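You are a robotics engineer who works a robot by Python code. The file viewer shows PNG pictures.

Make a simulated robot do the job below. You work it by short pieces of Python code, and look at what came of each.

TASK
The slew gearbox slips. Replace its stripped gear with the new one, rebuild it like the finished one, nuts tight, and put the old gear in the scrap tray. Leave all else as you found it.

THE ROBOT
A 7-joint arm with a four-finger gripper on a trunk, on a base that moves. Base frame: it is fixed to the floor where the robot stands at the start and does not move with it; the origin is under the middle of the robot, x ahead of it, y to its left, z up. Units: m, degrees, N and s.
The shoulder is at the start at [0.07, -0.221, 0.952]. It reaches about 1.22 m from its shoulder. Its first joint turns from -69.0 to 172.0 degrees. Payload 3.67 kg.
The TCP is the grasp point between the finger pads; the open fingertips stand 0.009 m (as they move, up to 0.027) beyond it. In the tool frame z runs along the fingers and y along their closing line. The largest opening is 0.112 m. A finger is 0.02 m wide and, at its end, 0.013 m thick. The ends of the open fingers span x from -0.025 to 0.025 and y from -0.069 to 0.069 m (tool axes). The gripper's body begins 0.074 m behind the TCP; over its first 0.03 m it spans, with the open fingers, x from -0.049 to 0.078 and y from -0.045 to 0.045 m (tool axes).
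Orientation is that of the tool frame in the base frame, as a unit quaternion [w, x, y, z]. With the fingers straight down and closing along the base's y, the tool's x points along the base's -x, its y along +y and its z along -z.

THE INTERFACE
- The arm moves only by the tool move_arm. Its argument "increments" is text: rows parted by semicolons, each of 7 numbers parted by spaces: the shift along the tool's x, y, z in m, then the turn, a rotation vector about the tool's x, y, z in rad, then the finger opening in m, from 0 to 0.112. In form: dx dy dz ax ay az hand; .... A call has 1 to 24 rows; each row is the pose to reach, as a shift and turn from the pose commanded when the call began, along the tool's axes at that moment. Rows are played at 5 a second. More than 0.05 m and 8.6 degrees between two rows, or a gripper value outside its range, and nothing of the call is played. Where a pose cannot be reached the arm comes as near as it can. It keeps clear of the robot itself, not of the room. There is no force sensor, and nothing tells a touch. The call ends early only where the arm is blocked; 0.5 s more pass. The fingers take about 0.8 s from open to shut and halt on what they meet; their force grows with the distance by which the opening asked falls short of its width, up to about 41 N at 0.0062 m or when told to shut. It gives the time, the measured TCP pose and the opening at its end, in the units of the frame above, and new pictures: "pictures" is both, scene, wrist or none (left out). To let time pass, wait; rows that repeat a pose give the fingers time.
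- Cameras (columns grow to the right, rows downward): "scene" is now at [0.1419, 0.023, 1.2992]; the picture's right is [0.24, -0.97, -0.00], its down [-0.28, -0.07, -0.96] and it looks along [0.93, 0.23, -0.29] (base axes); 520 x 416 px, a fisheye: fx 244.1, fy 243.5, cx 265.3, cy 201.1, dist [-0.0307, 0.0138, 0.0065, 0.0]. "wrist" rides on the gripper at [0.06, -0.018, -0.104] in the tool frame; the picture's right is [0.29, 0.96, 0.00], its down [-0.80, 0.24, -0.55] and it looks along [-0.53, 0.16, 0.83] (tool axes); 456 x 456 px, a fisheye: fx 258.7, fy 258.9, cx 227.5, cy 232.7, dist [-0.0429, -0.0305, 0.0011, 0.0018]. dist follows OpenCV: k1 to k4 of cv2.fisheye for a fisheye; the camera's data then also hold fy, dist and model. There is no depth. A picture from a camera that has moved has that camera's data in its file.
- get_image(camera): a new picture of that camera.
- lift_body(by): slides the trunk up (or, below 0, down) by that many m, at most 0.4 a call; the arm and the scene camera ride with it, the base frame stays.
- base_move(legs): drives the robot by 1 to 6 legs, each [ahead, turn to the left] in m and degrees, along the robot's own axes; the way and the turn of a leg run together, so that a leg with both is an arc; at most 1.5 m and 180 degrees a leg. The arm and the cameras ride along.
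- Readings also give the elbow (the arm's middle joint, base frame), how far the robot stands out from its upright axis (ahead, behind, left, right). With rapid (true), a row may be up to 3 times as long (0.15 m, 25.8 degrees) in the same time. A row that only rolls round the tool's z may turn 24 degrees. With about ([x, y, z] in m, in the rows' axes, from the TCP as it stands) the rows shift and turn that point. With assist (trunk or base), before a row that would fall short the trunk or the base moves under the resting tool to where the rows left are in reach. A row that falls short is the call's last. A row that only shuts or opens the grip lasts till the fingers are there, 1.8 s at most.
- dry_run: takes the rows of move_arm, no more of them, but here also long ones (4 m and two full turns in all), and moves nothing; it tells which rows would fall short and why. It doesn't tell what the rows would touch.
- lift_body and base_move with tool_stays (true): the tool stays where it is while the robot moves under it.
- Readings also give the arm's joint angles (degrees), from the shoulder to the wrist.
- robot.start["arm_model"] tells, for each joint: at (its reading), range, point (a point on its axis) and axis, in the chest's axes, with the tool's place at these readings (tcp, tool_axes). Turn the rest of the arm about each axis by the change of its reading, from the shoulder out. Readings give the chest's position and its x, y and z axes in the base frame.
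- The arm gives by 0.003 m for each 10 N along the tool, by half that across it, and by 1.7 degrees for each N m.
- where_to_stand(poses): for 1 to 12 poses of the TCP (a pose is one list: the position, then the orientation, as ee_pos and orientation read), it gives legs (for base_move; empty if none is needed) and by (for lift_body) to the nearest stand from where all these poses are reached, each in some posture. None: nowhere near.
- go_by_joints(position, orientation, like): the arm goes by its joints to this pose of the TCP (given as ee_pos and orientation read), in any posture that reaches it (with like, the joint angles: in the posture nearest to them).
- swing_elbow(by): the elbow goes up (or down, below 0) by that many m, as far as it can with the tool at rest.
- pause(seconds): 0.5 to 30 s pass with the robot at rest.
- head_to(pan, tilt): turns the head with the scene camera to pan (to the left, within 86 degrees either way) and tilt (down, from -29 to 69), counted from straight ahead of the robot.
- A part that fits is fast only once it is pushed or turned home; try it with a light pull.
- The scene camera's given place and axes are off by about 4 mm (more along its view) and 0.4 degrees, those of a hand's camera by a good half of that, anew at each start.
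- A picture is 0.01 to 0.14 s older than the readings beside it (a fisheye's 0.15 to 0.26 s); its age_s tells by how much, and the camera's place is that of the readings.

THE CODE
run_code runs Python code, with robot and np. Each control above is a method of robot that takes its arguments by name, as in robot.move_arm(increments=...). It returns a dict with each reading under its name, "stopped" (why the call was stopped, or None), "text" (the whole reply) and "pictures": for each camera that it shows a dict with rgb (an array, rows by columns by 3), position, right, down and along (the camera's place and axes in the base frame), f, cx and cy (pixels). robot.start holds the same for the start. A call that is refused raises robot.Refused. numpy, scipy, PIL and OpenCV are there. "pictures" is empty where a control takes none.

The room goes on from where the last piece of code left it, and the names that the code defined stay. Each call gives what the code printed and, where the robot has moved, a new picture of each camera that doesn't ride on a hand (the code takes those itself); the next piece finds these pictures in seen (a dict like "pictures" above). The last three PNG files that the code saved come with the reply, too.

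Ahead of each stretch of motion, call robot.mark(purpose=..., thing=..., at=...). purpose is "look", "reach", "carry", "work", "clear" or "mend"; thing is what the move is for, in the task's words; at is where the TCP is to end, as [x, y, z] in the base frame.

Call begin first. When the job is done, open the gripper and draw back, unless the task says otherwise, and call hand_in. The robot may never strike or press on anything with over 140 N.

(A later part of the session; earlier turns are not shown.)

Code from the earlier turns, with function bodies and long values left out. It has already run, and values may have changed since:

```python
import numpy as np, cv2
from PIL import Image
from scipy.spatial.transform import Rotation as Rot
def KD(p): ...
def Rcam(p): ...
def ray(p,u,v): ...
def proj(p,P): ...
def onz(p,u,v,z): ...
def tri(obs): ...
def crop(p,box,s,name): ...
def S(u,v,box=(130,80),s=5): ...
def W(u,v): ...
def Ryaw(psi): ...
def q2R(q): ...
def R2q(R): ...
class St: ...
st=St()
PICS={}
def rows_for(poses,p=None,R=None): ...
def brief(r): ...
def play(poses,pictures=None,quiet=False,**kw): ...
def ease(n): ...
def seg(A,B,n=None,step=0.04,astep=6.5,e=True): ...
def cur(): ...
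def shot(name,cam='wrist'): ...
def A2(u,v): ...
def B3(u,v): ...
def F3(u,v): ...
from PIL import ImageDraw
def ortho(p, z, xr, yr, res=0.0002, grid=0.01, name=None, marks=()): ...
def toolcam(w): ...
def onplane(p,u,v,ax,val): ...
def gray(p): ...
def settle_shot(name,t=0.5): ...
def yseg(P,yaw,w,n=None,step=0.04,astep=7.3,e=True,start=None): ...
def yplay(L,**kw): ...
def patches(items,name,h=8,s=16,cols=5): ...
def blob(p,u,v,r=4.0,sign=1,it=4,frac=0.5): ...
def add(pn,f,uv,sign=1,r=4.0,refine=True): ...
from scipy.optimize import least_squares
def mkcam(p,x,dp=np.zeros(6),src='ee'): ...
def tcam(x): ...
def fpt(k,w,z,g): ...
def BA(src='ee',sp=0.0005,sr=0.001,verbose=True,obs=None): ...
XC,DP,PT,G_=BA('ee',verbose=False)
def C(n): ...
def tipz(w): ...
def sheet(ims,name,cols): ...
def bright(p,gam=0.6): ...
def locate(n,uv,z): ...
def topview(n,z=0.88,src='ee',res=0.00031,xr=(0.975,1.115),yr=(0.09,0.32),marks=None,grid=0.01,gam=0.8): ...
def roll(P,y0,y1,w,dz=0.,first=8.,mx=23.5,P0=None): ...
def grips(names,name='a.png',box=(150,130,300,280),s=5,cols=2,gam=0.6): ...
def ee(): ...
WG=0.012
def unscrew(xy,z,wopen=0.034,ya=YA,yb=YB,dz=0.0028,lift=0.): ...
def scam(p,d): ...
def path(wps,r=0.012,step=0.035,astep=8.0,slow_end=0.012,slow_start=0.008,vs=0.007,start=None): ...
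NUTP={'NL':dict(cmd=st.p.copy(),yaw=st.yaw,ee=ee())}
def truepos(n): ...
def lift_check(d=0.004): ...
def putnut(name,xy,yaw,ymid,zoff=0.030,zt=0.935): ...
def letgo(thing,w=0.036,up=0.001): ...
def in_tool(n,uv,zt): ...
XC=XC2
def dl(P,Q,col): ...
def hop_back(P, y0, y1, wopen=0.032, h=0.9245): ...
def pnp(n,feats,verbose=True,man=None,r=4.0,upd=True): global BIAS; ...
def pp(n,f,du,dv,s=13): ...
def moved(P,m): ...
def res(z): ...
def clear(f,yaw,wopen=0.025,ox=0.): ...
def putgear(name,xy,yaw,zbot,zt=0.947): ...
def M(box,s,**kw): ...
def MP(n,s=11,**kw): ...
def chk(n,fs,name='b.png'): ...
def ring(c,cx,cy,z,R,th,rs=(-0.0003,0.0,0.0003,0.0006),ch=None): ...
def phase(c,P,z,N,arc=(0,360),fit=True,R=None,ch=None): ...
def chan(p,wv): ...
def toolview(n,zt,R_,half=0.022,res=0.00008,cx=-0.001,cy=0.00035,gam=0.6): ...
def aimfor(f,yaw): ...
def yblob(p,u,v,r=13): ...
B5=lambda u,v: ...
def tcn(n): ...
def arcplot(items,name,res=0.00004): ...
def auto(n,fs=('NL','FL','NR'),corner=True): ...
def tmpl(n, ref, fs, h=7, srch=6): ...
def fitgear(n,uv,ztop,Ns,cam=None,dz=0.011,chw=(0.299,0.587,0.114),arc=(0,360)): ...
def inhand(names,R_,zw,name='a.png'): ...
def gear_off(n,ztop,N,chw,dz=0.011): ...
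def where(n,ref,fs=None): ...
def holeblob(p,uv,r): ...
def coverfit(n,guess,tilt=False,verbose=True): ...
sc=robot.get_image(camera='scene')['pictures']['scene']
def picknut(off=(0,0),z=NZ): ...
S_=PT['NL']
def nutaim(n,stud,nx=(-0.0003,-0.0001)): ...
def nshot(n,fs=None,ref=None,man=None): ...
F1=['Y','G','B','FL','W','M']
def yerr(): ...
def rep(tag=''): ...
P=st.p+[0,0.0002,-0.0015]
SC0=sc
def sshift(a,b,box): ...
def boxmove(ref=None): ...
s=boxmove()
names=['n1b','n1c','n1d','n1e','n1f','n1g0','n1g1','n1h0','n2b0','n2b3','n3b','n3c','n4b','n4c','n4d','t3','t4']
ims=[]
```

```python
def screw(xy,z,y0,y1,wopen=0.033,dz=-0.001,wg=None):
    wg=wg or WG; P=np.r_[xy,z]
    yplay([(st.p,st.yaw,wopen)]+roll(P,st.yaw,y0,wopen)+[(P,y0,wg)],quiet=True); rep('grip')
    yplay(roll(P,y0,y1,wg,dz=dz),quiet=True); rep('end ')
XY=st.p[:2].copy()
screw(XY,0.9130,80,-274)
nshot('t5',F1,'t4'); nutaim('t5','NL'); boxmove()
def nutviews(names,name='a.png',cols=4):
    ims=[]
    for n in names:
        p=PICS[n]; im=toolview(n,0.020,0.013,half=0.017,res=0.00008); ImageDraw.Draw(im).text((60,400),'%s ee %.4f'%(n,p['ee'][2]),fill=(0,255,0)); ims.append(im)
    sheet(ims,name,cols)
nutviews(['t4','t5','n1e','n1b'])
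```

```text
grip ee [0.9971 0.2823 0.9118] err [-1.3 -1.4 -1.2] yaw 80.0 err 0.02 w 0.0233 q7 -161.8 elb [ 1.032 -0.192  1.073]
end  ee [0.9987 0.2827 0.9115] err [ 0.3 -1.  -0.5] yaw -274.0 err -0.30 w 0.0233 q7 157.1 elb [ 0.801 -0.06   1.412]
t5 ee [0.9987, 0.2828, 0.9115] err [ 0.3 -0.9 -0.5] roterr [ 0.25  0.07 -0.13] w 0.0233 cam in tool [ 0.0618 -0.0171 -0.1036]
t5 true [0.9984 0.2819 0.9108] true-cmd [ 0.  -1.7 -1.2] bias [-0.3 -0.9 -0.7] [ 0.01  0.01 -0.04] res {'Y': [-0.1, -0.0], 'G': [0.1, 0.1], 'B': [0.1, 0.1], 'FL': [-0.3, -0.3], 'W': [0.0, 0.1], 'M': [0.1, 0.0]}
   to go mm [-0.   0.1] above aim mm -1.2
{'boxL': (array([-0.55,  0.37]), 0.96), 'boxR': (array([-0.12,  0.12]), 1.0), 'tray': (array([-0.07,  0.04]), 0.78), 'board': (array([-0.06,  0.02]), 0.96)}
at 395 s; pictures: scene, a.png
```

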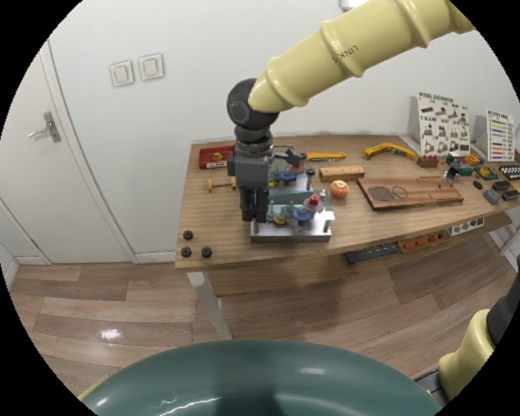

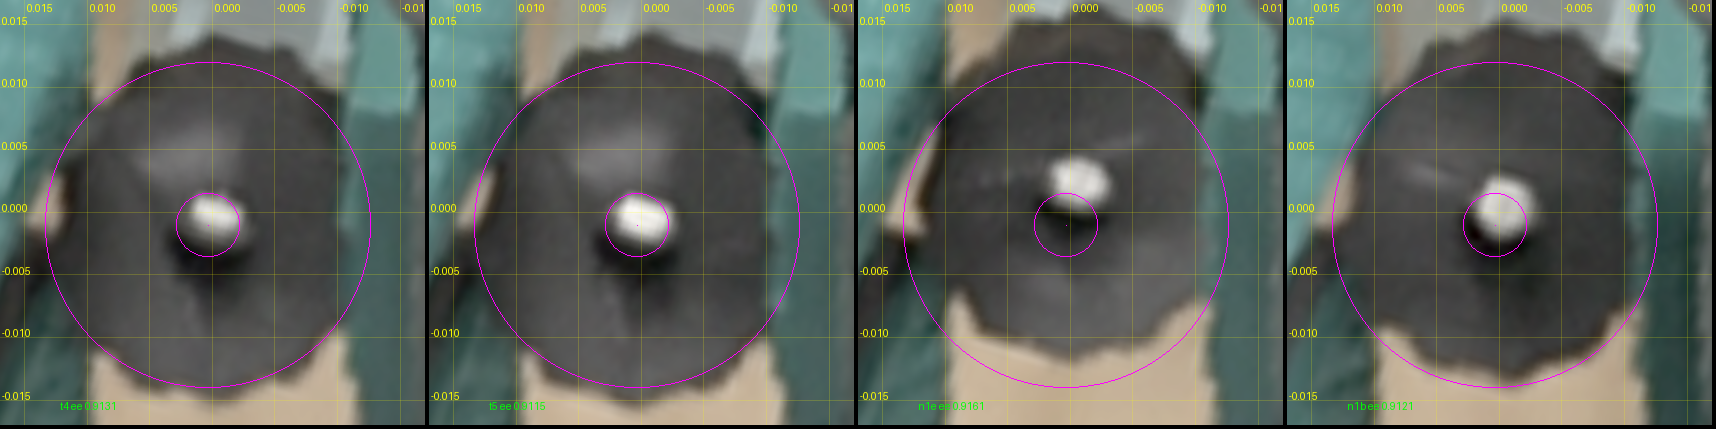

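```python
screw(XY,0.9140,80,-274)
nshot('t6',F1,'t5'); nutaim('t6','NL'); boxmove()
nutviews(['t5','t6','n1d','n1b'])
```

```text
grip ee [0.9978 0.285  0.9137] err [-0.6  1.3 -0.3] yaw 80.0 err 0.02 w 0.024 q7 -161.7 elb [ 1.034 -0.192  1.074]
end  ee [0.9985 0.2841 0.9118] err [ 0.1  0.4 -1.2] yaw -274.0 err -0.13 w 0.0236 q7 158.4 elb [ 0.808 -0.064  1.408]
t6 ee [0.9984, 0.2841, 0.9118] err [-0.   0.4 -1.2] roterr [ 0.33  0.15 -0.13] w 0.0236 cam in tool [ 0.0628 -0.0174 -0.1053]
t6 true [0.9987 0.2827 0.9121] true-cmd [ 0.3 -1.  -0.9] bias [ 0.3 -1.4  0.3] [ 0.    0.   -0.02] res {'Y': [-0.1, 0.1], 'G': [-0.1, -0.1], 'B': [0.2, 0.0], 'FL': [-0.3, -0.1], 'W': [0.1, 0.0], 'M': [0.1, 0.1]}
   to go mm [-0.3 -0.7] above aim mm -0.9
{'boxL': (array([-0.56,  0.41]), 0.96), 'boxR': (array([-0.18,  0.13]), 1.0), 'tray': (array([-0.16,  0.15]), 0.75), 'board': (array([-0.1 ,  0.12]), 0.96)}
at 404 s; pictures: scene, a.png
```

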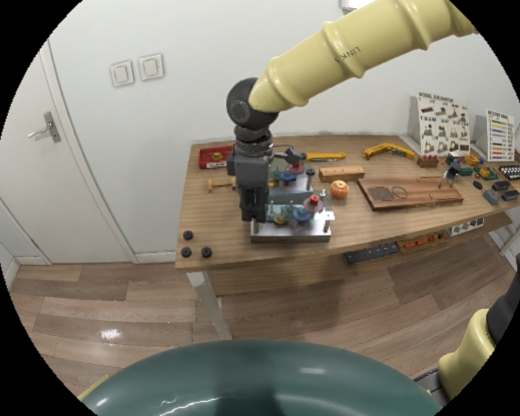

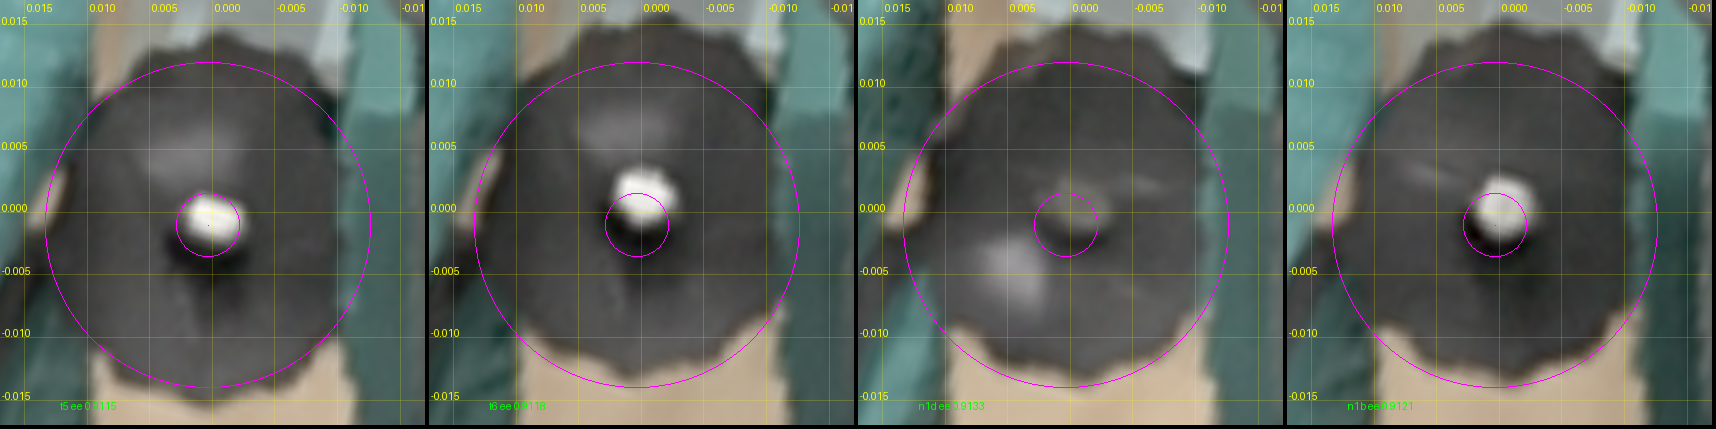

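```python
WM=0.021
screw(XY+[0,-0.0003],0.9135,80,-160,wg=WM,dz=-0.0007)
p=nshot('t7'); boxmove()
nutviews(['t6','t7'])
Image.fromarray(bright(p,0.8)['rgb']).resize((912,912),Image.BICUBIC).save('b.png')
```

```text
grip ee [0.9972 0.2828 0.9135] err [-1.2 -0.6  0. ] yaw 80.0 err 0.18 w 0.0236 q7 -161.8 elb [ 1.035 -0.193  1.069]
end  ee [0.9982 0.2839 0.9132] err [-0.2  0.5  0.4] yaw -160.0 err -0.55 w 0.0235 q7 65.4 elb [ 0.929 -0.173  1.282]
t7 ee [0.9982, 0.2839, 0.9132] err [-0.2  0.5  0.4] roterr [ 0.21  0.15 -0.55] w 0.0235 cam in tool [ 0.0582 -0.0167 -0.1034]
{'boxL': (array([-0.55,  0.39]), 0.96), 'boxR': (array([-0.22,  0.15]), 0.99), 'tray': (array([-0.17,  0.1 ]), 0.77), 'board': (array([-0.07,  0.1 ]), 0.98)}
at 412 s; pictures: scene, a.png, b.png
```

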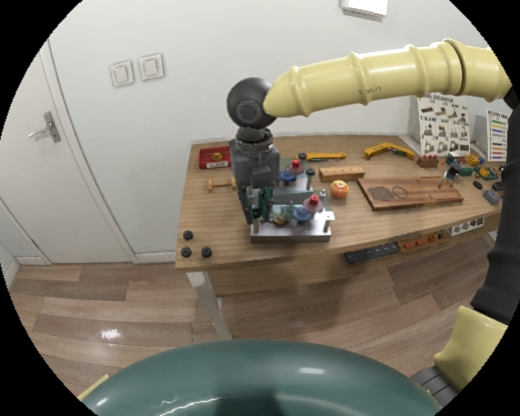

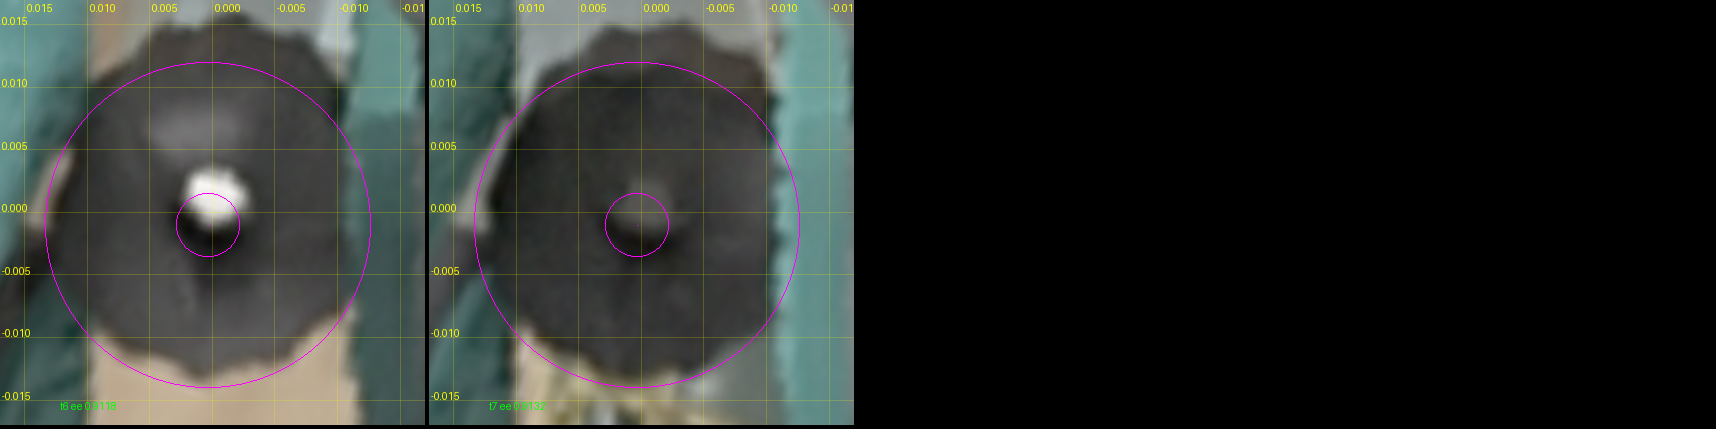

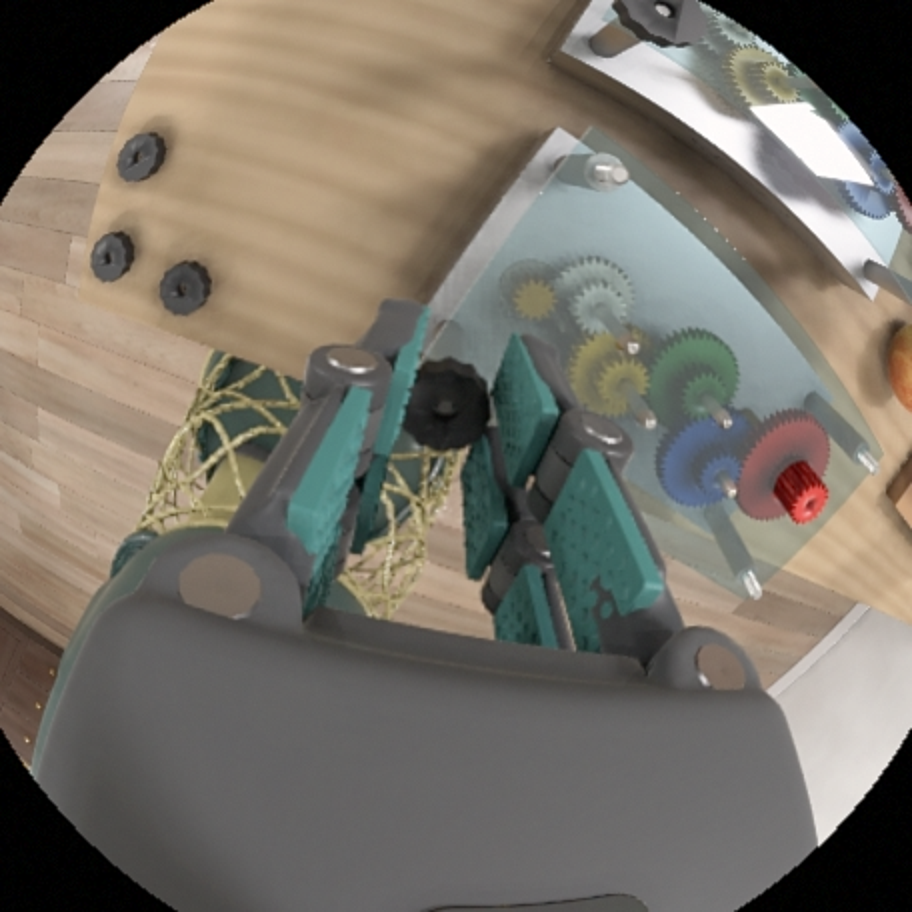

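```python
SC1=robot.get_image(camera='scene')['pictures']['scene']
def boxshift(ref):
    s=robot.get_image(camera='scene')['pictures']['scene']
    b=sshift(ref,s,(355,175,420,210))[0]
    return sshift(ref,s,(246,232,262,247))[0]-b, sshift(ref,s,(320,228,337,245))[0]-b
def feel(tag,step,n,wg,ymin,lim=0.35,ref=None):
    names=[]
    for i in range(n):
        y=max(ymin,st.yaw-step)
        if y>st.yaw-3: break
        yplay([(st.p,(st.yaw+y)/2,wg),(st.p,y,wg)],quiet=True)
        r=robot.pause(seconds=0.5); st.last=r; nm='%s%d'%(tag,i); p=shot(nm); p['yaw']=st.yaw; names.append(nm)
        e=yerr(); bl,br=boxshift(ref or SC1); print(nm,'yaw %.0f err %.2f'%(st.yaw,e),'ee',ee(),'w',st.last['width'],'box',bl,br)
        if e>lim or np.abs(br).max()>0.4 or np.abs(bl).max()>0.5: break
    return names
nm=feel('u',23,5,WM,-274)
nutviews(['t7']+nm,cols=3)
```

```text
u0 yaw -183 err -0.09 ee [0.9981 0.2839 0.9132] w 0.0235 box [0.04 0.05] [0.04 0.02]
u1 yaw -206 err -0.13 ee [0.9981 0.2839 0.9131] w 0.0235 box [-0.03  0.09] [-0.06  0.09]
u2 yaw -229 err -0.13 ee [0.9981 0.2839 0.9131] w 0.0235 box [0.   0.06] [0.06 0.02]
u3 yaw -252 err -0.18 ee [0.9982 0.284  0.913 ] w 0.0235 box [0.01 0.1 ] [0.12 0.05]
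u4 yaw -274 err -0.13 ee [0.9982 0.284  0.913 ] w 0.0235 box [0.01 0.07] [0.09 0.01]
at 418 s; pictures: scene, a.png
```

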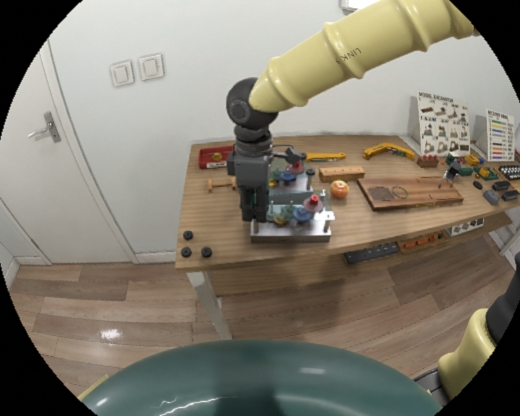

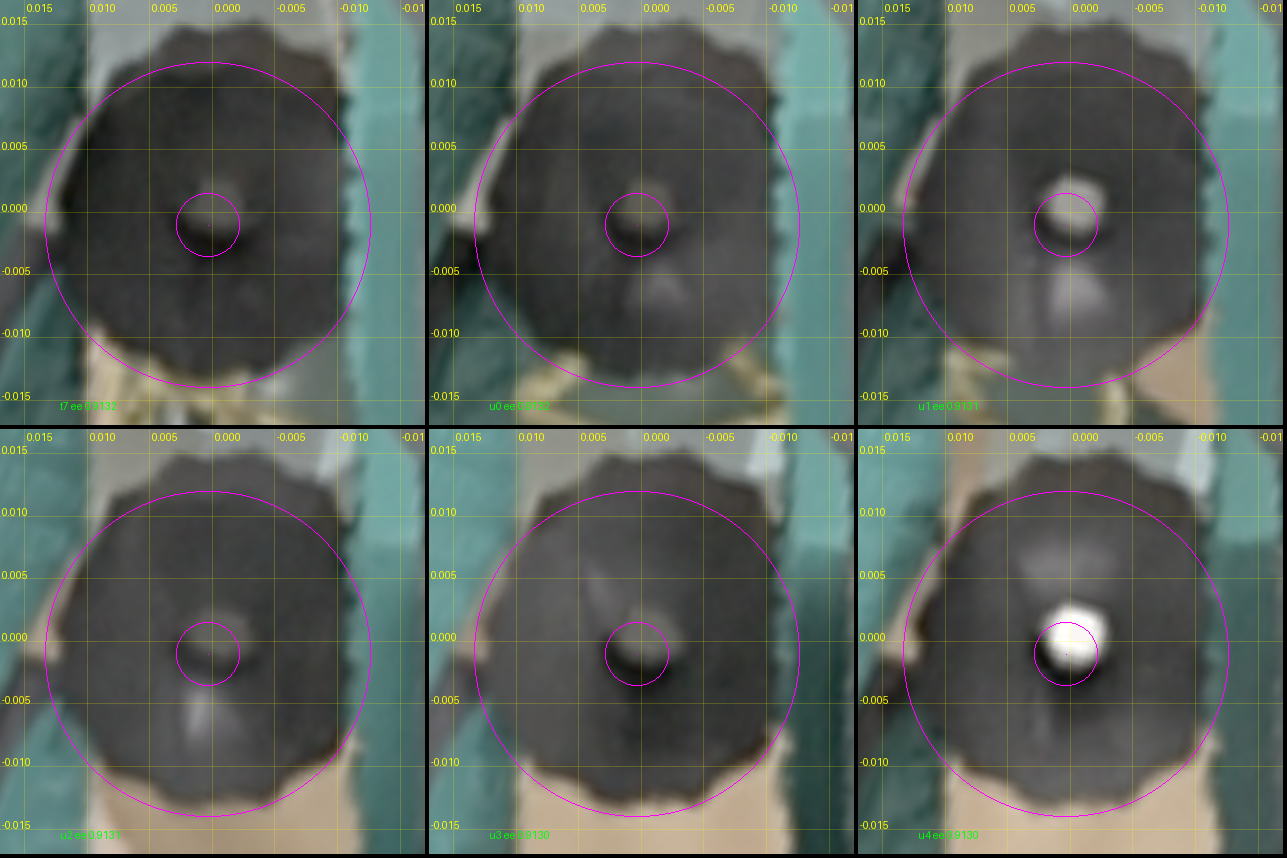

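```python
def regrip(y0,wg,wopen=0.033,P=None):
    P=st.p.copy() if P is None else P
    yplay([(st.p,st.yaw,wopen)]+roll(P,st.yaw,y0,wopen)+[(P,y0,wg)],quiet=True); rep('grip')
regrip(-124,WM)
r=robot.pause(seconds=0.5); st.last=r; shot('v_')
nm=feel('v',20,4,WM,-274,lim=0.3)
nutviews(['v_']+nm,cols=3)
```

```text
grip ee [0.998  0.2832 0.9134] err [-0.4 -0.2  0.6] yaw -124.0 err -0.21 w 0.0235 q7 32.7 elb [ 0.953 -0.186  1.242]
v0 yaw -144 err 0.00 ee [0.998  0.2831 0.9133] w 0.0235 box [-0.04 -0.08] [-0.03 -0.09]
v1 yaw -164 err -0.26 ee [0.998  0.2832 0.9132] w 0.0235 box [-0.06  0.1 ] [-0.07  0.05]
v2 yaw -184 err -0.01 ee [0.9978 0.2831 0.9131] w 0.0235 box [-0.08  0.13] [-0.04  0.02]
v3 yaw -204 err 0.46 ee [0.9978 0.2831 0.913 ] w 0.0235 box [-0.15  0.13] [-0.07  0.05]
at 427 s; pictures: scene, a.png
```

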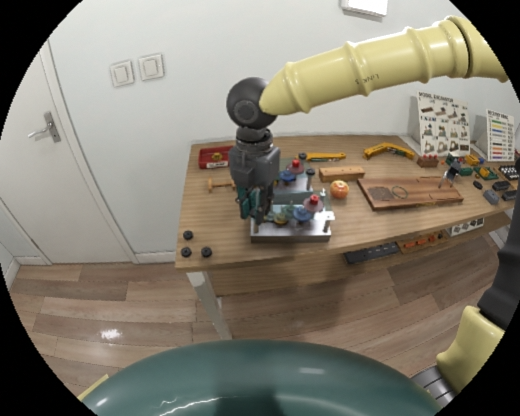

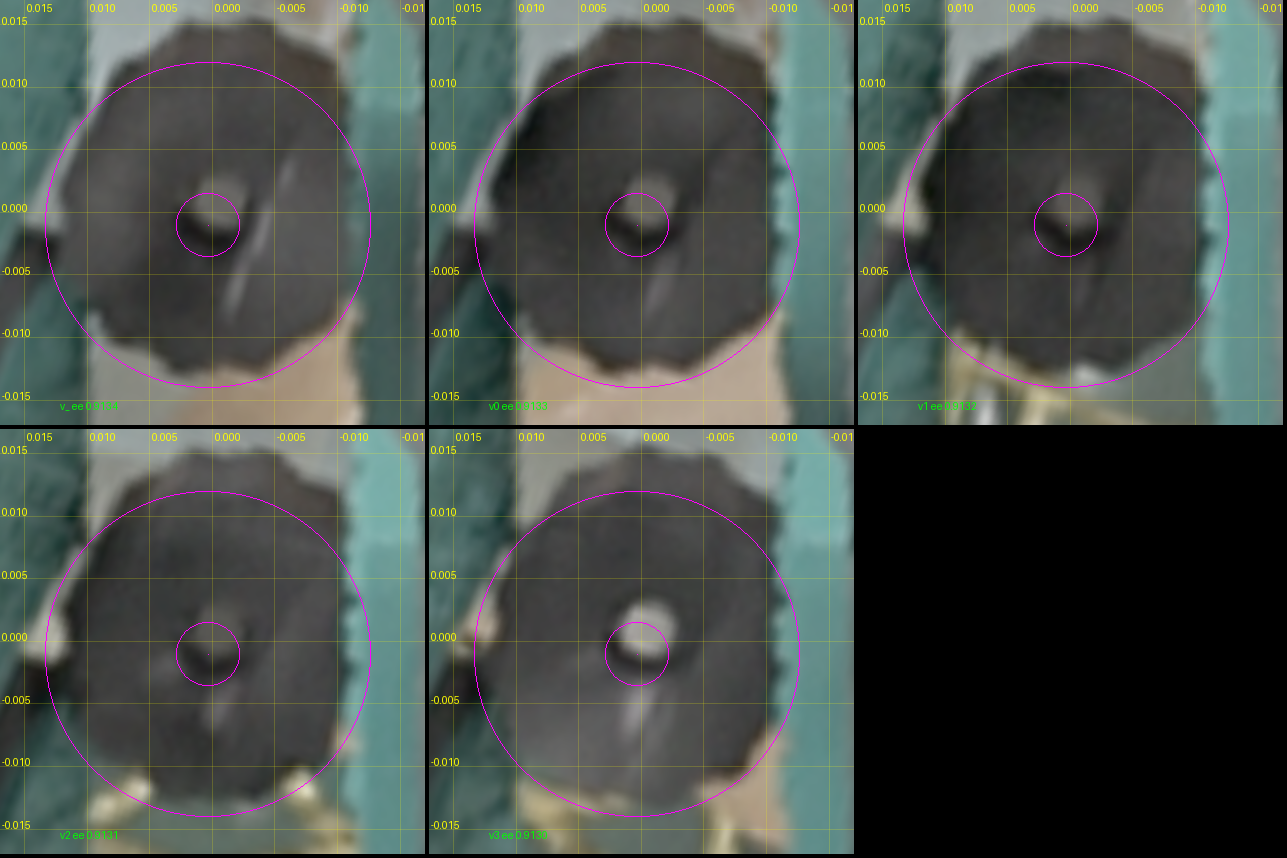

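```python
yplay([(st.p,st.yaw,WG)],quiet=True); rep('full')
nm=feel('x',8,2,WG,-274,lim=1.6)
nutviews(['v2','v3']+nm,cols=4)
```

```text
full ee [0.9978 0.2831 0.913 ] err [-0.6 -0.3  0.2] yaw -204.0 err 0.10 w 0.0235 q7 103.7 elb [ 0.891 -0.148  1.33 ]
x0 yaw -212 err 0.68 ee [0.9978 0.2831 0.913 ] w 0.0232 box [-0.04  0.2 ] [0.04 0.08]
x1 yaw -220 err 0.63 ee [0.9979 0.2831 0.913 ] w 0.0232 box [-0.14  0.19] [-0.01  0.07]
at 430 s; pictures: scene, a.png
```

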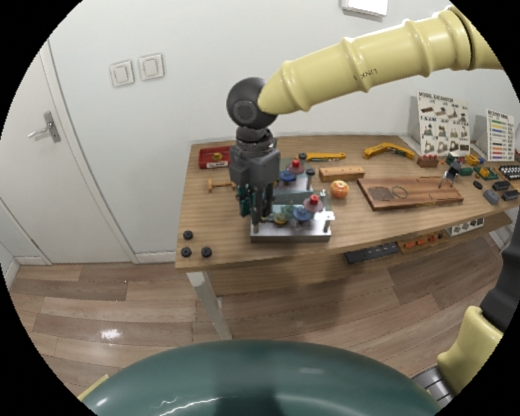

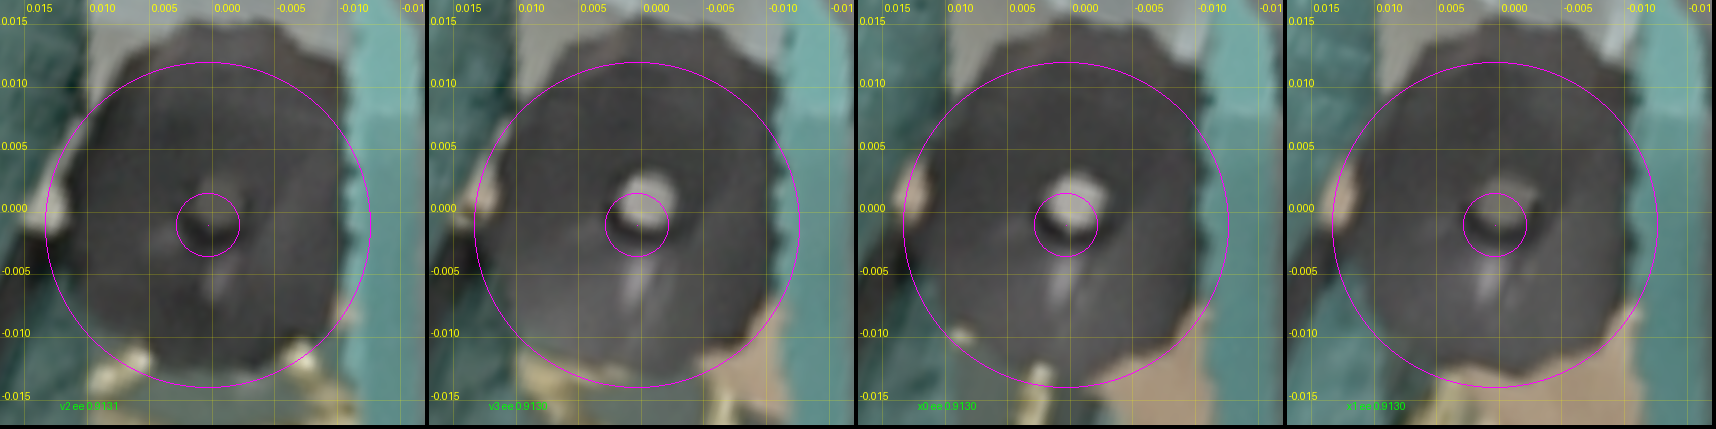

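```python
def lobes(n,zt=0.0295,c0=(-0.0005,0.),span=38,ret=False):
    c=tcam(XC); g=gray(PICS[n]).astype(np.float32)
    th=np.radians(np.arange(-span,span+.1,1.0)); rr=np.arange(0.009,0.0165,0.00005)
    T,R_=np.meshgrid(th,rr,indexing='ij')
    uv=proj(c,np.stack([c0[0]+R_*np.cos(T),c0[1]+R_*np.sin(T),np.full_like(T,zt)],-1)).astype(np.float32)
    A=cv2.GaussianBlur(cv2.remap(g,uv[...,0],uv[...,1],cv2.INTER_CUBIC),(0,0),1.5)
    G=np.gradient(A,axis=1); G[:,:10]=0
    e=[]
    for row in G:
        j=row.argmax(); lo,hi=max(0,j-10),min(len(rr),j+11); w=np.clip(row[lo:hi],0,None)**2; e.append((w*rr[lo:hi]).sum()/w.sum())
    e=np.array(e); B=np.stack([np.ones_like(th),th,th**2,np.cos(12*th),np.sin(12*th)],1)
    s=least_squares(lambda k:(B@k-e)*1000,[0.013,0,0,0,0],loss='soft_l1',f_scale=0.1,x_scale=0.001).x
    ph=np.degrees(np.arctan2(s[4],s[3]))/12; amp=np.hypot(s[3],s[4])*1000
    return round(ph,1),round(amp,2),round(s[0]*1000,2)
for n in ['t7','u0','u1','u2','u3','u4','v_','v0','v1','v2','v3','x0','x1']: print(n,lobes(n))
```

```text
t7 (np.float64(-11.1), np.float64(0.43), np.float64(12.06))
u0 (np.float64(-10.2), np.float64(0.42), np.float64(12.06))
u1 (np.float64(-10.9), np.float64(0.44), np.float64(12.07))
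u2 (np.float64(-10.3), np.float64(0.41), np.float64(12.05))
u3 (np.float64(-10.6), np.float64(0.43), np.float64(12.04))
u4 (np.float64(-10.5), np.float64(0.43), np.float64(12.04))
v_ (np.float64(-12.7), np.float64(0.42), np.float64(12.35))
v0 (np.float64(-12.5), np.float64(0.43), np.float64(12.35))
v1 (np.float64(-12.7), np.float64(0.42), np.float64(12.34))
v2 (np.float64(14.4), np.float64(0.35), np.float64(12.37))
v3 (np.float64(6.6), np.float64(0.4), np.float64(12.48))
x0 (np.float64(6.8), np.float64(0.39), np.float64(12.5))
x1 (np.float64(6.3), np.float64(0.42), np.float64(12.45))
at 430 s; pictures: none, as the robot has not moved
```

```python
def snug(tag,step,n,wg=WG,ymin=-274,lim=1.8,slip=4.0,ref=None,ph0=None):
    names=[]
    for i in range(n):
        y=max(ymin,st.yaw-step); dy=st.yaw-y
        if dy<3: break
        yplay([(st.p,(st.yaw+y)/2,wg),(st.p,y,wg)],quiet=True)
        r=robot.pause(seconds=0.5); st.last=r; nm='%s%d'%(tag,i); p=shot(nm); p['yaw']=st.yaw; names.append(nm)
        e=yerr(); bl,br=boxshift(ref or SC1); ph=lobes(nm)
        s=0. if ph0 is None else (ph0-ph[0]+5)%30-5; ph0=ph[0]
        print(nm,'yaw %.0f err %.2f'%(st.yaw,e),'w',st.last['width'],'lobes',[float(x) for x in ph],'slip %.1f'%s,'box',bl,br)
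        if e>lim or s>slip or np.abs(br).max()>0.4 or np.abs(bl).max()>0.5: break
    return names
nm=snug('z',8,4,ph0=6.3)
nutviews(['x1']+nm,cols=4)
```

```text
z0 yaw -228 err 0.87 w 0.0232 lobes [6.2, 0.4, 12.43] slip 0.1 box [ 0.08 -0.02] [ 0.   -0.01]
z1 yaw -236 err 0.97 w 0.0236 lobes [5.8, 0.4, 12.39] slip 0.4 box [ 0.03 -0.05] [ 0.03 -0.1 ]
z2 yaw -244 err 0.66 w 0.0236 lobes [4.0, 0.4, 12.34] slip 1.8 box [-0.02 -0.12] [ 0.   -0.09]
z3 yaw -252 err 0.23 w 0.0231 lobes [-0.8, 0.52, 12.5] slip 4.8 box [ 0.05 -0.23] [ 0.13 -0.06]
at 436 s; pictures: scene, a.png
```

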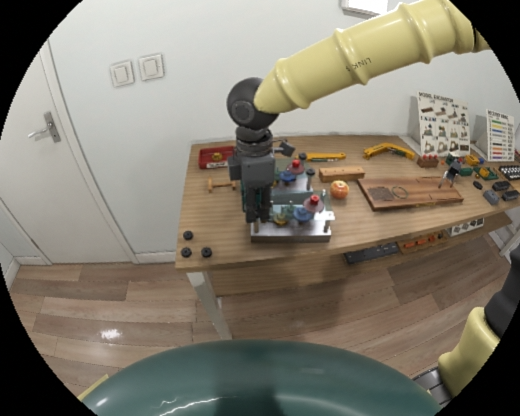

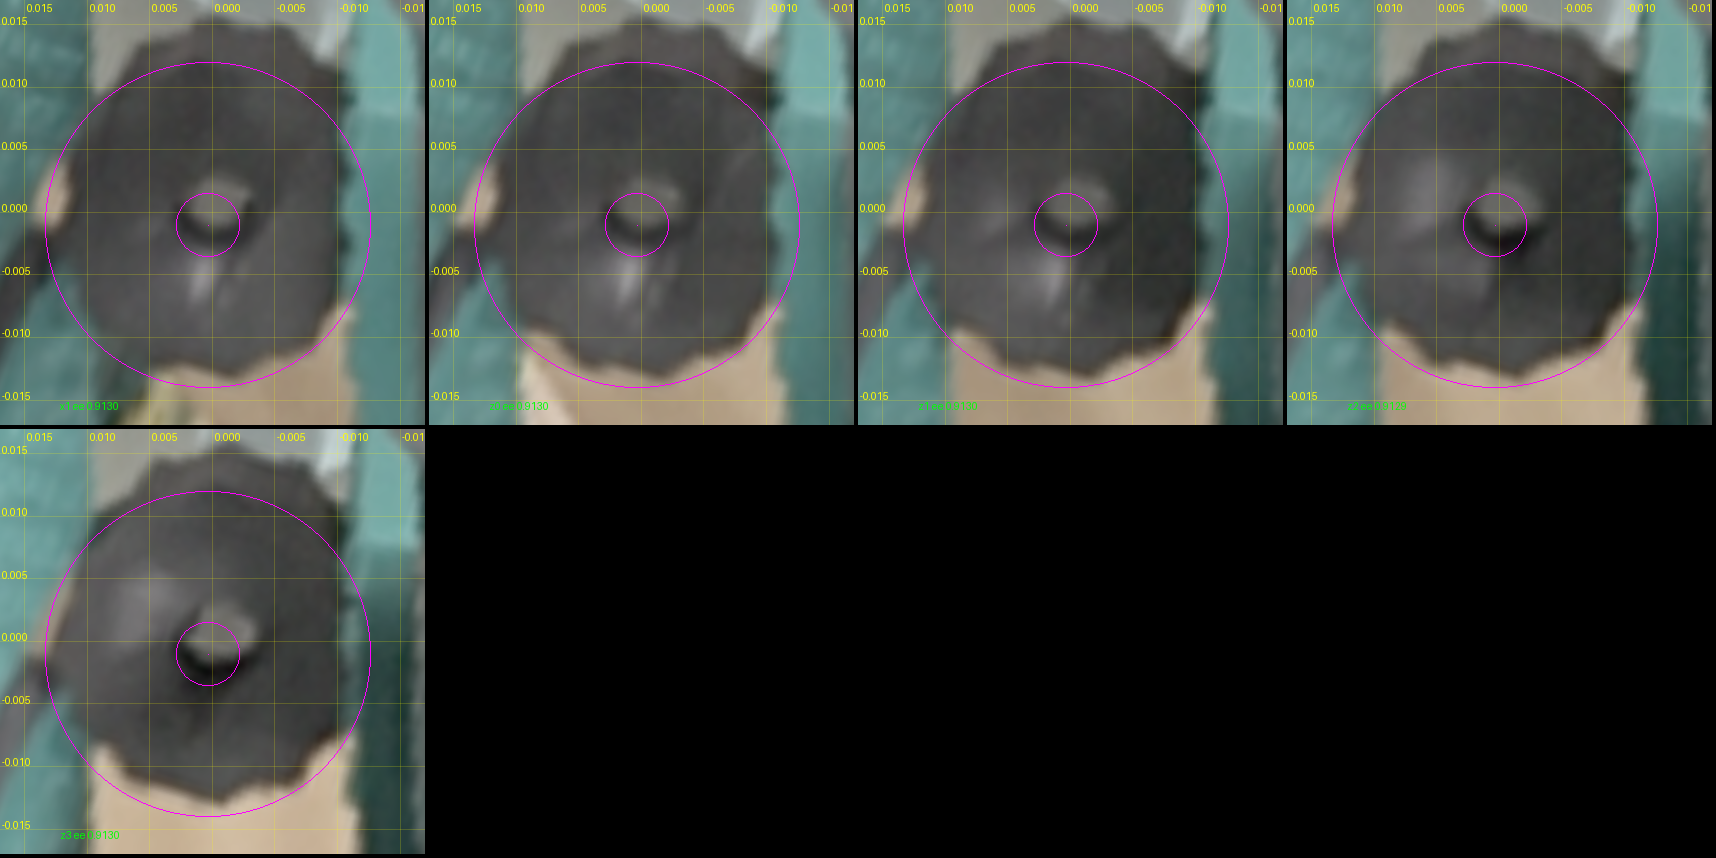

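```python
nm=snug('zz',11,2,ph0=-0.8,slip=30)
nutviews(['z3']+nm,cols=4)
```

```text
zz0 yaw -263 err 0.13 w 0.0231 lobes [-12.4, 0.43, 12.38] slip 11.6 box [ 0.17 -0.21] [ 0.21 -0.05]
zz1 yaw -274 err 0.84 w 0.0231 lobes [7.6, 0.39, 12.53] slip 10.0 box [0.09 0.05] [ 0.24 -0.03]
at 438 s; pictures: scene, a.png
```

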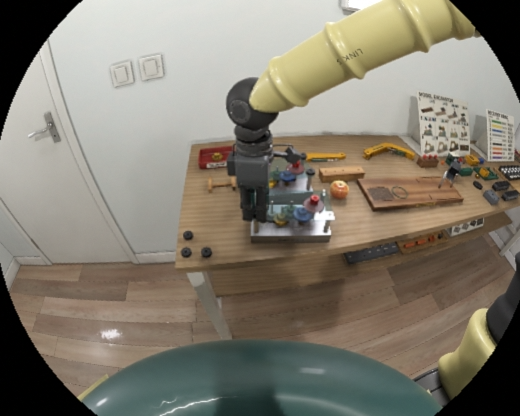

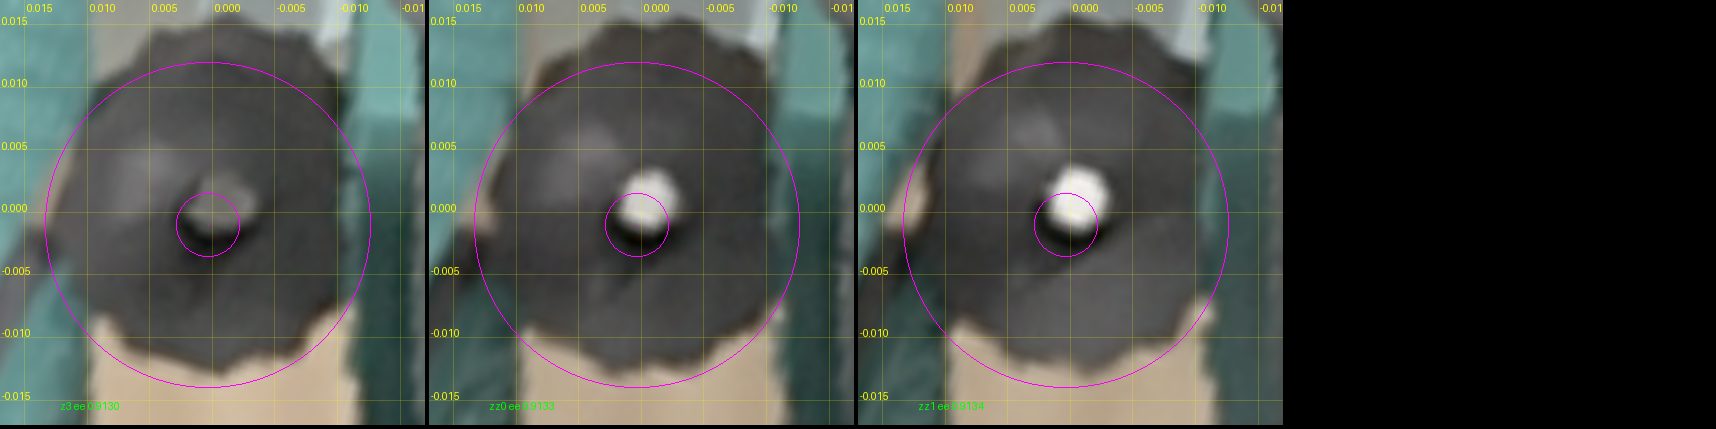

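```python
def tonut(key,yaw,dry=True):
    n0=NUTP[key]['ee']; A=np.array([n0[0],n0[1],0.856]); P=st.p.copy(); y0=st.yaw
    d=A[:2]-P[:2]; D=np.linalg.norm(d); m=A[:2]-d/D*0.03
    L=path([(np.r_[P[:2],0.942],y0+4,0.036),(np.r_[m,0.94],yaw-(yaw-y0)*0.17,0.038),(np.r_[A[:2],0.90],yaw,0.038),(A,yaw,0.038)],r=[0.012,0.03,0.02],astep=18,step=0.045,slow_start=0.004,start=(P,y0,0.034))
    for p,y,w in L: print(np.round(p,3),round(y,1),round(w,3))
    return L
robot.mark(purpose='clear',thing='nut',at=list(st.p+[0,0,0.03]))
L=tonut('FL',-110)
print(robot.dry_run(increments=rows_for([(p,Ryaw(y),w) for p,y,w in L[:24]]))['text'])
yplay([(st.p,st.yaw,0.034)],quiet=True)
robot.mark(purpose='reach',thing='nut',at=[NUTP['FL']['ee'][0],NUTP['FL']['ee'][1],0.829])
yplay(L,quiet=True,rapid=True); rep()
p=settle_shot('t8')
Image.fromarray(bright(p,0.8)['rgb']).resize((912,912),Image.BICUBIC).save('b.png')
sheet([toolview('t8',p['ee'][2]-0.81,0.013),toolview('t1',0.0466,0.013)],'a.png',2)
```

```text
[0.998 0.283 0.92 ] -273.0 0.035
[0.998 0.284 0.935] -269.7 0.036
[0.993 0.295 0.942] -252.4 0.036
[0.987 0.306 0.941] -235.0 0.037
[0.982 0.317 0.941] -217.6 0.037
[0.976 0.329 0.941] -200.2 0.037
[0.971 0.34  0.941] -182.8 0.037
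[0.965 0.351 0.94 ] -165.4 0.038
[0.959 0.363 0.936] -148.0 0.038
[0.953 0.377 0.927] -130.5 0.038
[0.945 0.392 0.903] -114.0 0.038
[0.943 0.396 0.881] -110.0 0.038
[0.943 0.396 0.87 ] -110.0 0.038
[0.943 0.396 0.863] -110.0 0.038
[0.943 0.396 0.856] -110.0 0.038
every row is in reach
 ee [0.9421 0.3964 0.856 ] err [-1.   0.3  0. ] yaw -110.0 err 0.05 w 0.0369 q7 33.2 elb [ 1.015 -0.061  1.217]
t8 ee [0.9419, 0.3961, 0.8564] err [-1.2  0.   0.4] roterr [ 0.16 -0.03 -0.11] w 0.0369 cam in tool [ 0.0589 -0.0176 -0.1057]
at 443 s; pictures: scene, b.png, a.png
```

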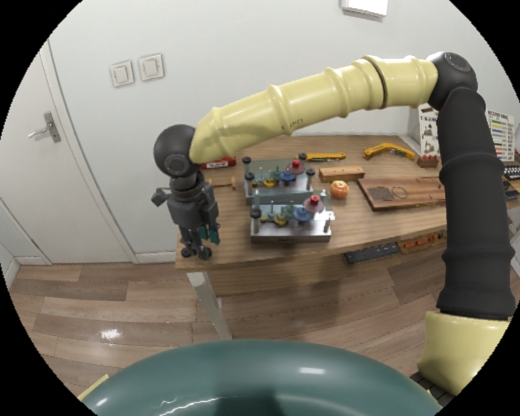

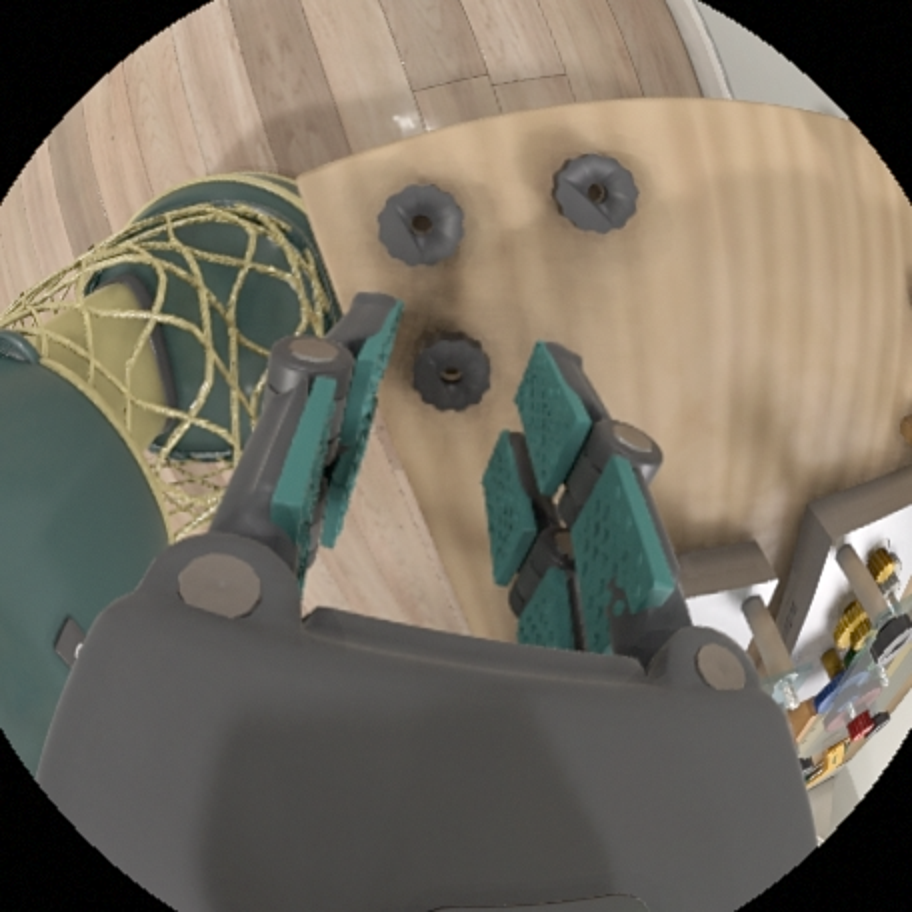

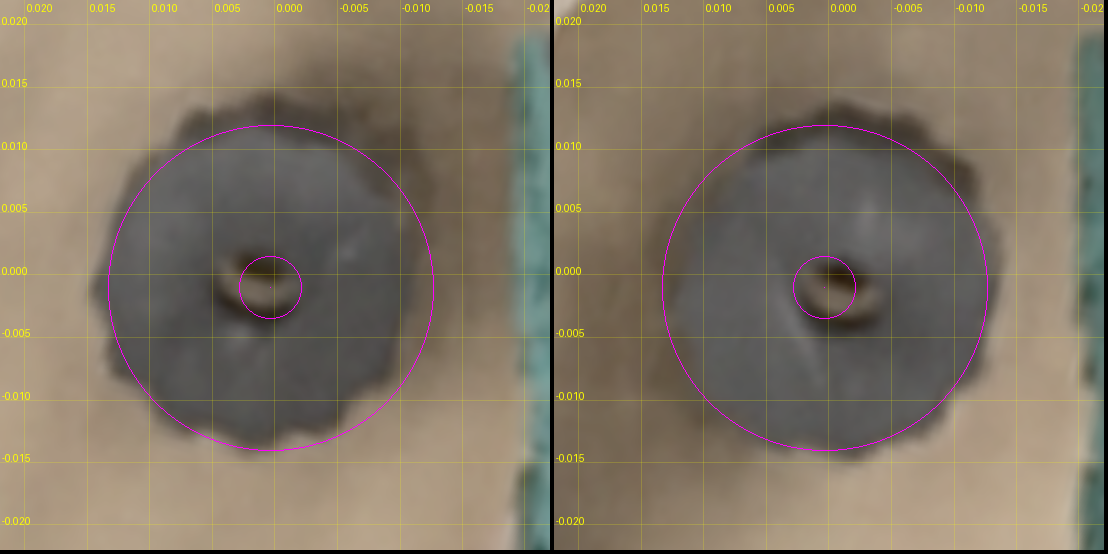

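```python
def tostud(stud,yaw,bias=(0,0)):
    S_=PT[stud]; A=np.array([S_[0]+bias[0],S_[1]+bias[1],0.9255]); y0=st.yaw; P=st.p.copy()
    d=A[:2]-P[:2]; u=d/np.linalg.norm(d)
    robot.mark(purpose='carry',thing='nut',at=[S_[0],S_[1],0.915])
    L=path([(np.r_[P[:2],0.875],y0+(yaw-y0)*0.05,WG),(np.r_[P[:2]+u*0.035,0.948],y0+(yaw-y0)*0.28,WG),(np.r_[A[:2],0.948],yaw,WG),(A,yaw,WG)],r=[0.02,0.03,0.018],step=0.045,astep=18,slow_end=0.006,slow_start=0.004)
    for p,y,w in L: print(np.round(p,3),round(y,1),round(w,3))
    t=robot.dry_run(increments=rows_for([(p,Ryaw(y),w) for p,y,w in L[:24]]))['text']; print(t); assert 'every row' in t
    yplay(L,quiet=True,rapid=True); rep()
w=picknut((0.0004,0.0014),0.829)
assert 0.02<w<0.027
tostud('FR',69)
p=nshot('t9')
Image.fromarray(bright(p,0.8)['rgb']).resize((912,912),Image.BICUBIC).save('a.png')
chk('t9',['FL','W','Y','G','B','R','M','NR','NR2','cNR'])
```

```text
grip [0.944  0.395  0.8311] 0.024
[0.945 0.396 0.836] -108.6 0.012
[0.945 0.396 0.851] -105.6 0.012
[0.947 0.391 0.885] -95.0 0.012
[0.954 0.378 0.916] -77.7 0.012
[0.963 0.362 0.941] -60.4 0.012
[0.977 0.334 0.948] -43.2 0.012
[0.995 0.301 0.948] -25.9 0.012
[1.012 0.269 0.948] -8.6 0.012
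[1.029 0.236 0.948] 8.7 0.012
[1.046 0.204 0.948] 26.0 0.012
[1.063 0.171 0.948] 43.3 0.012
[1.079 0.14  0.948] 59.6 0.012
[1.088 0.124 0.942] 68.3 0.012
[1.089 0.123 0.932] 69.0 0.012
[1.089 0.123 0.926] 69.0 0.012
every row is in reach
 ee [1.0872 0.1212 0.9242] err [-1.6 -1.4 -1.3] yaw 69.0 err 0.06 w 0.024 q7 -170.9 elb [ 0.957 -0.322  1.017]
t9 ee [1.0874, 0.1213, 0.9264] err [-1.4 -1.3  0.9] roterr [-0.04  0.25  0.06] w 0.024 cam in tool [ 0.0615 -0.0179 -0.1025]
at 449 s; pictures: scene, a.png, b.png
```

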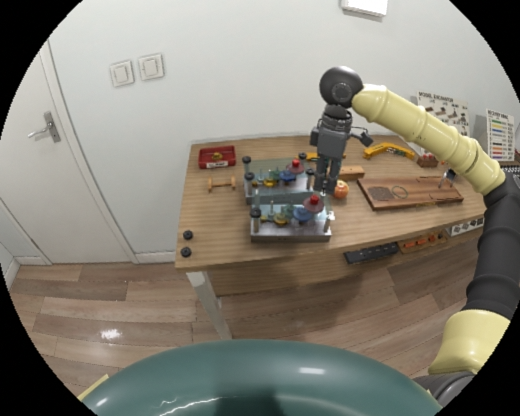

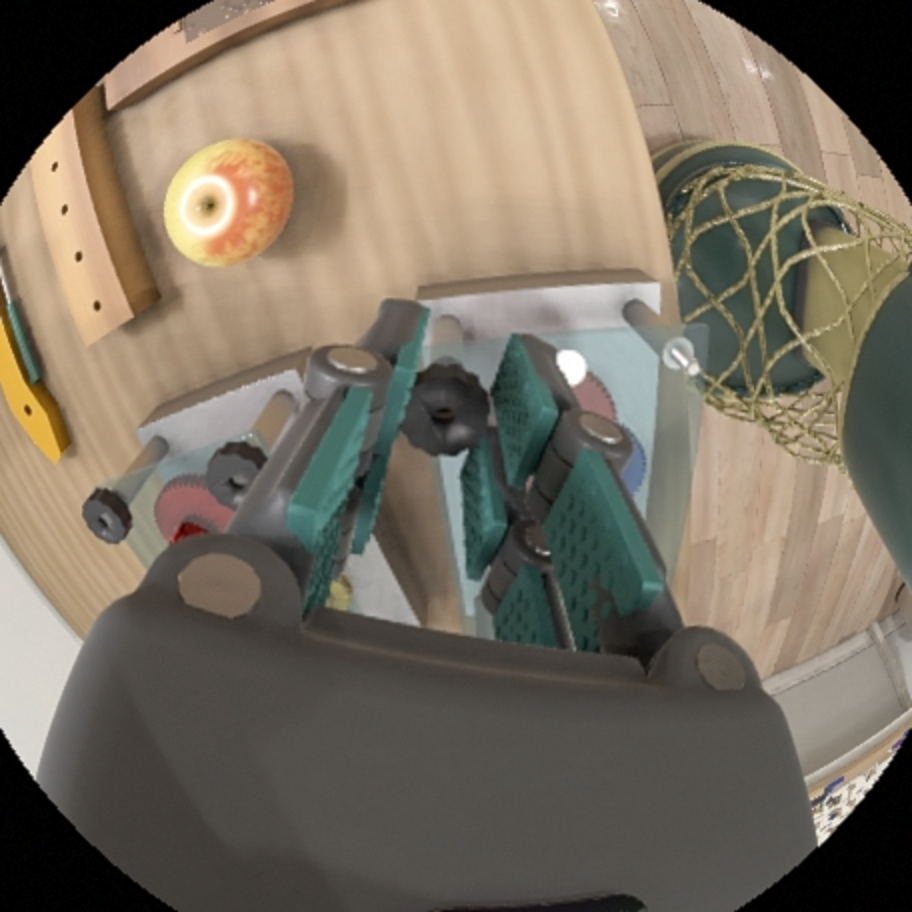

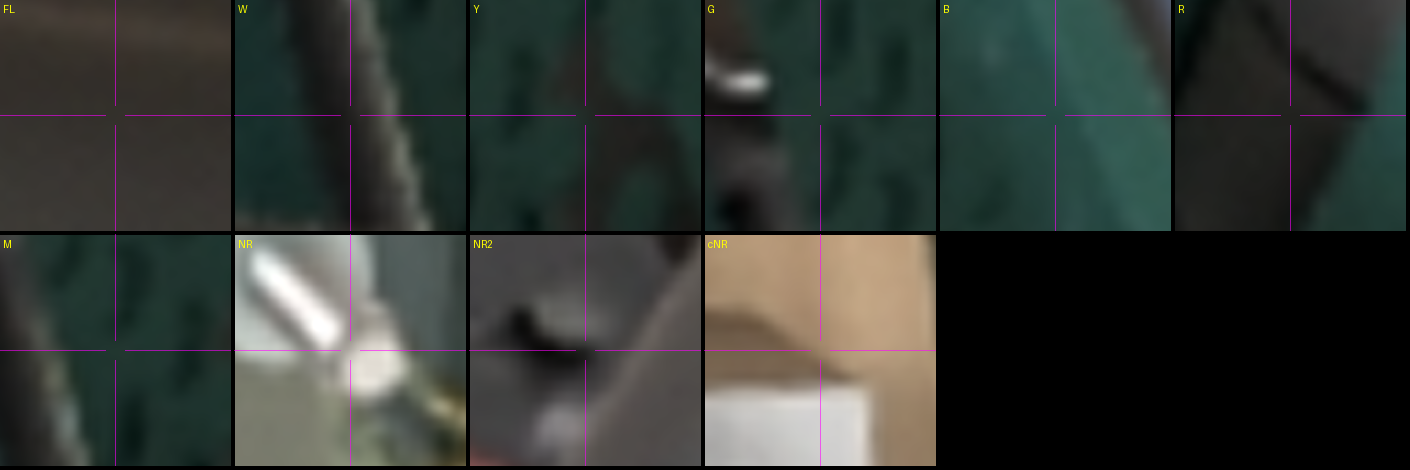

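```python
box=(180,120,380,250)
ims=[Image.fromarray(bright(PICS[n],0.9)['rgb']).crop(box).resize((1200,780),Image.BICUBIC) for n in ['n4d','t9']]
sheet(ims,'a.png',1)
print(PICS['n4d']['ee'],PICS['n4d']['cmd'][0],PICS['t9']['ee'])
nutviews(['n4d','t9','t2','t3'],'b.png')
```

```text
[1.087  0.1237 0.9185] [1.0876 0.1255 0.9195] [1.0874 0.1213 0.9264]
at 449 s; pictures: a.png, b.png
```

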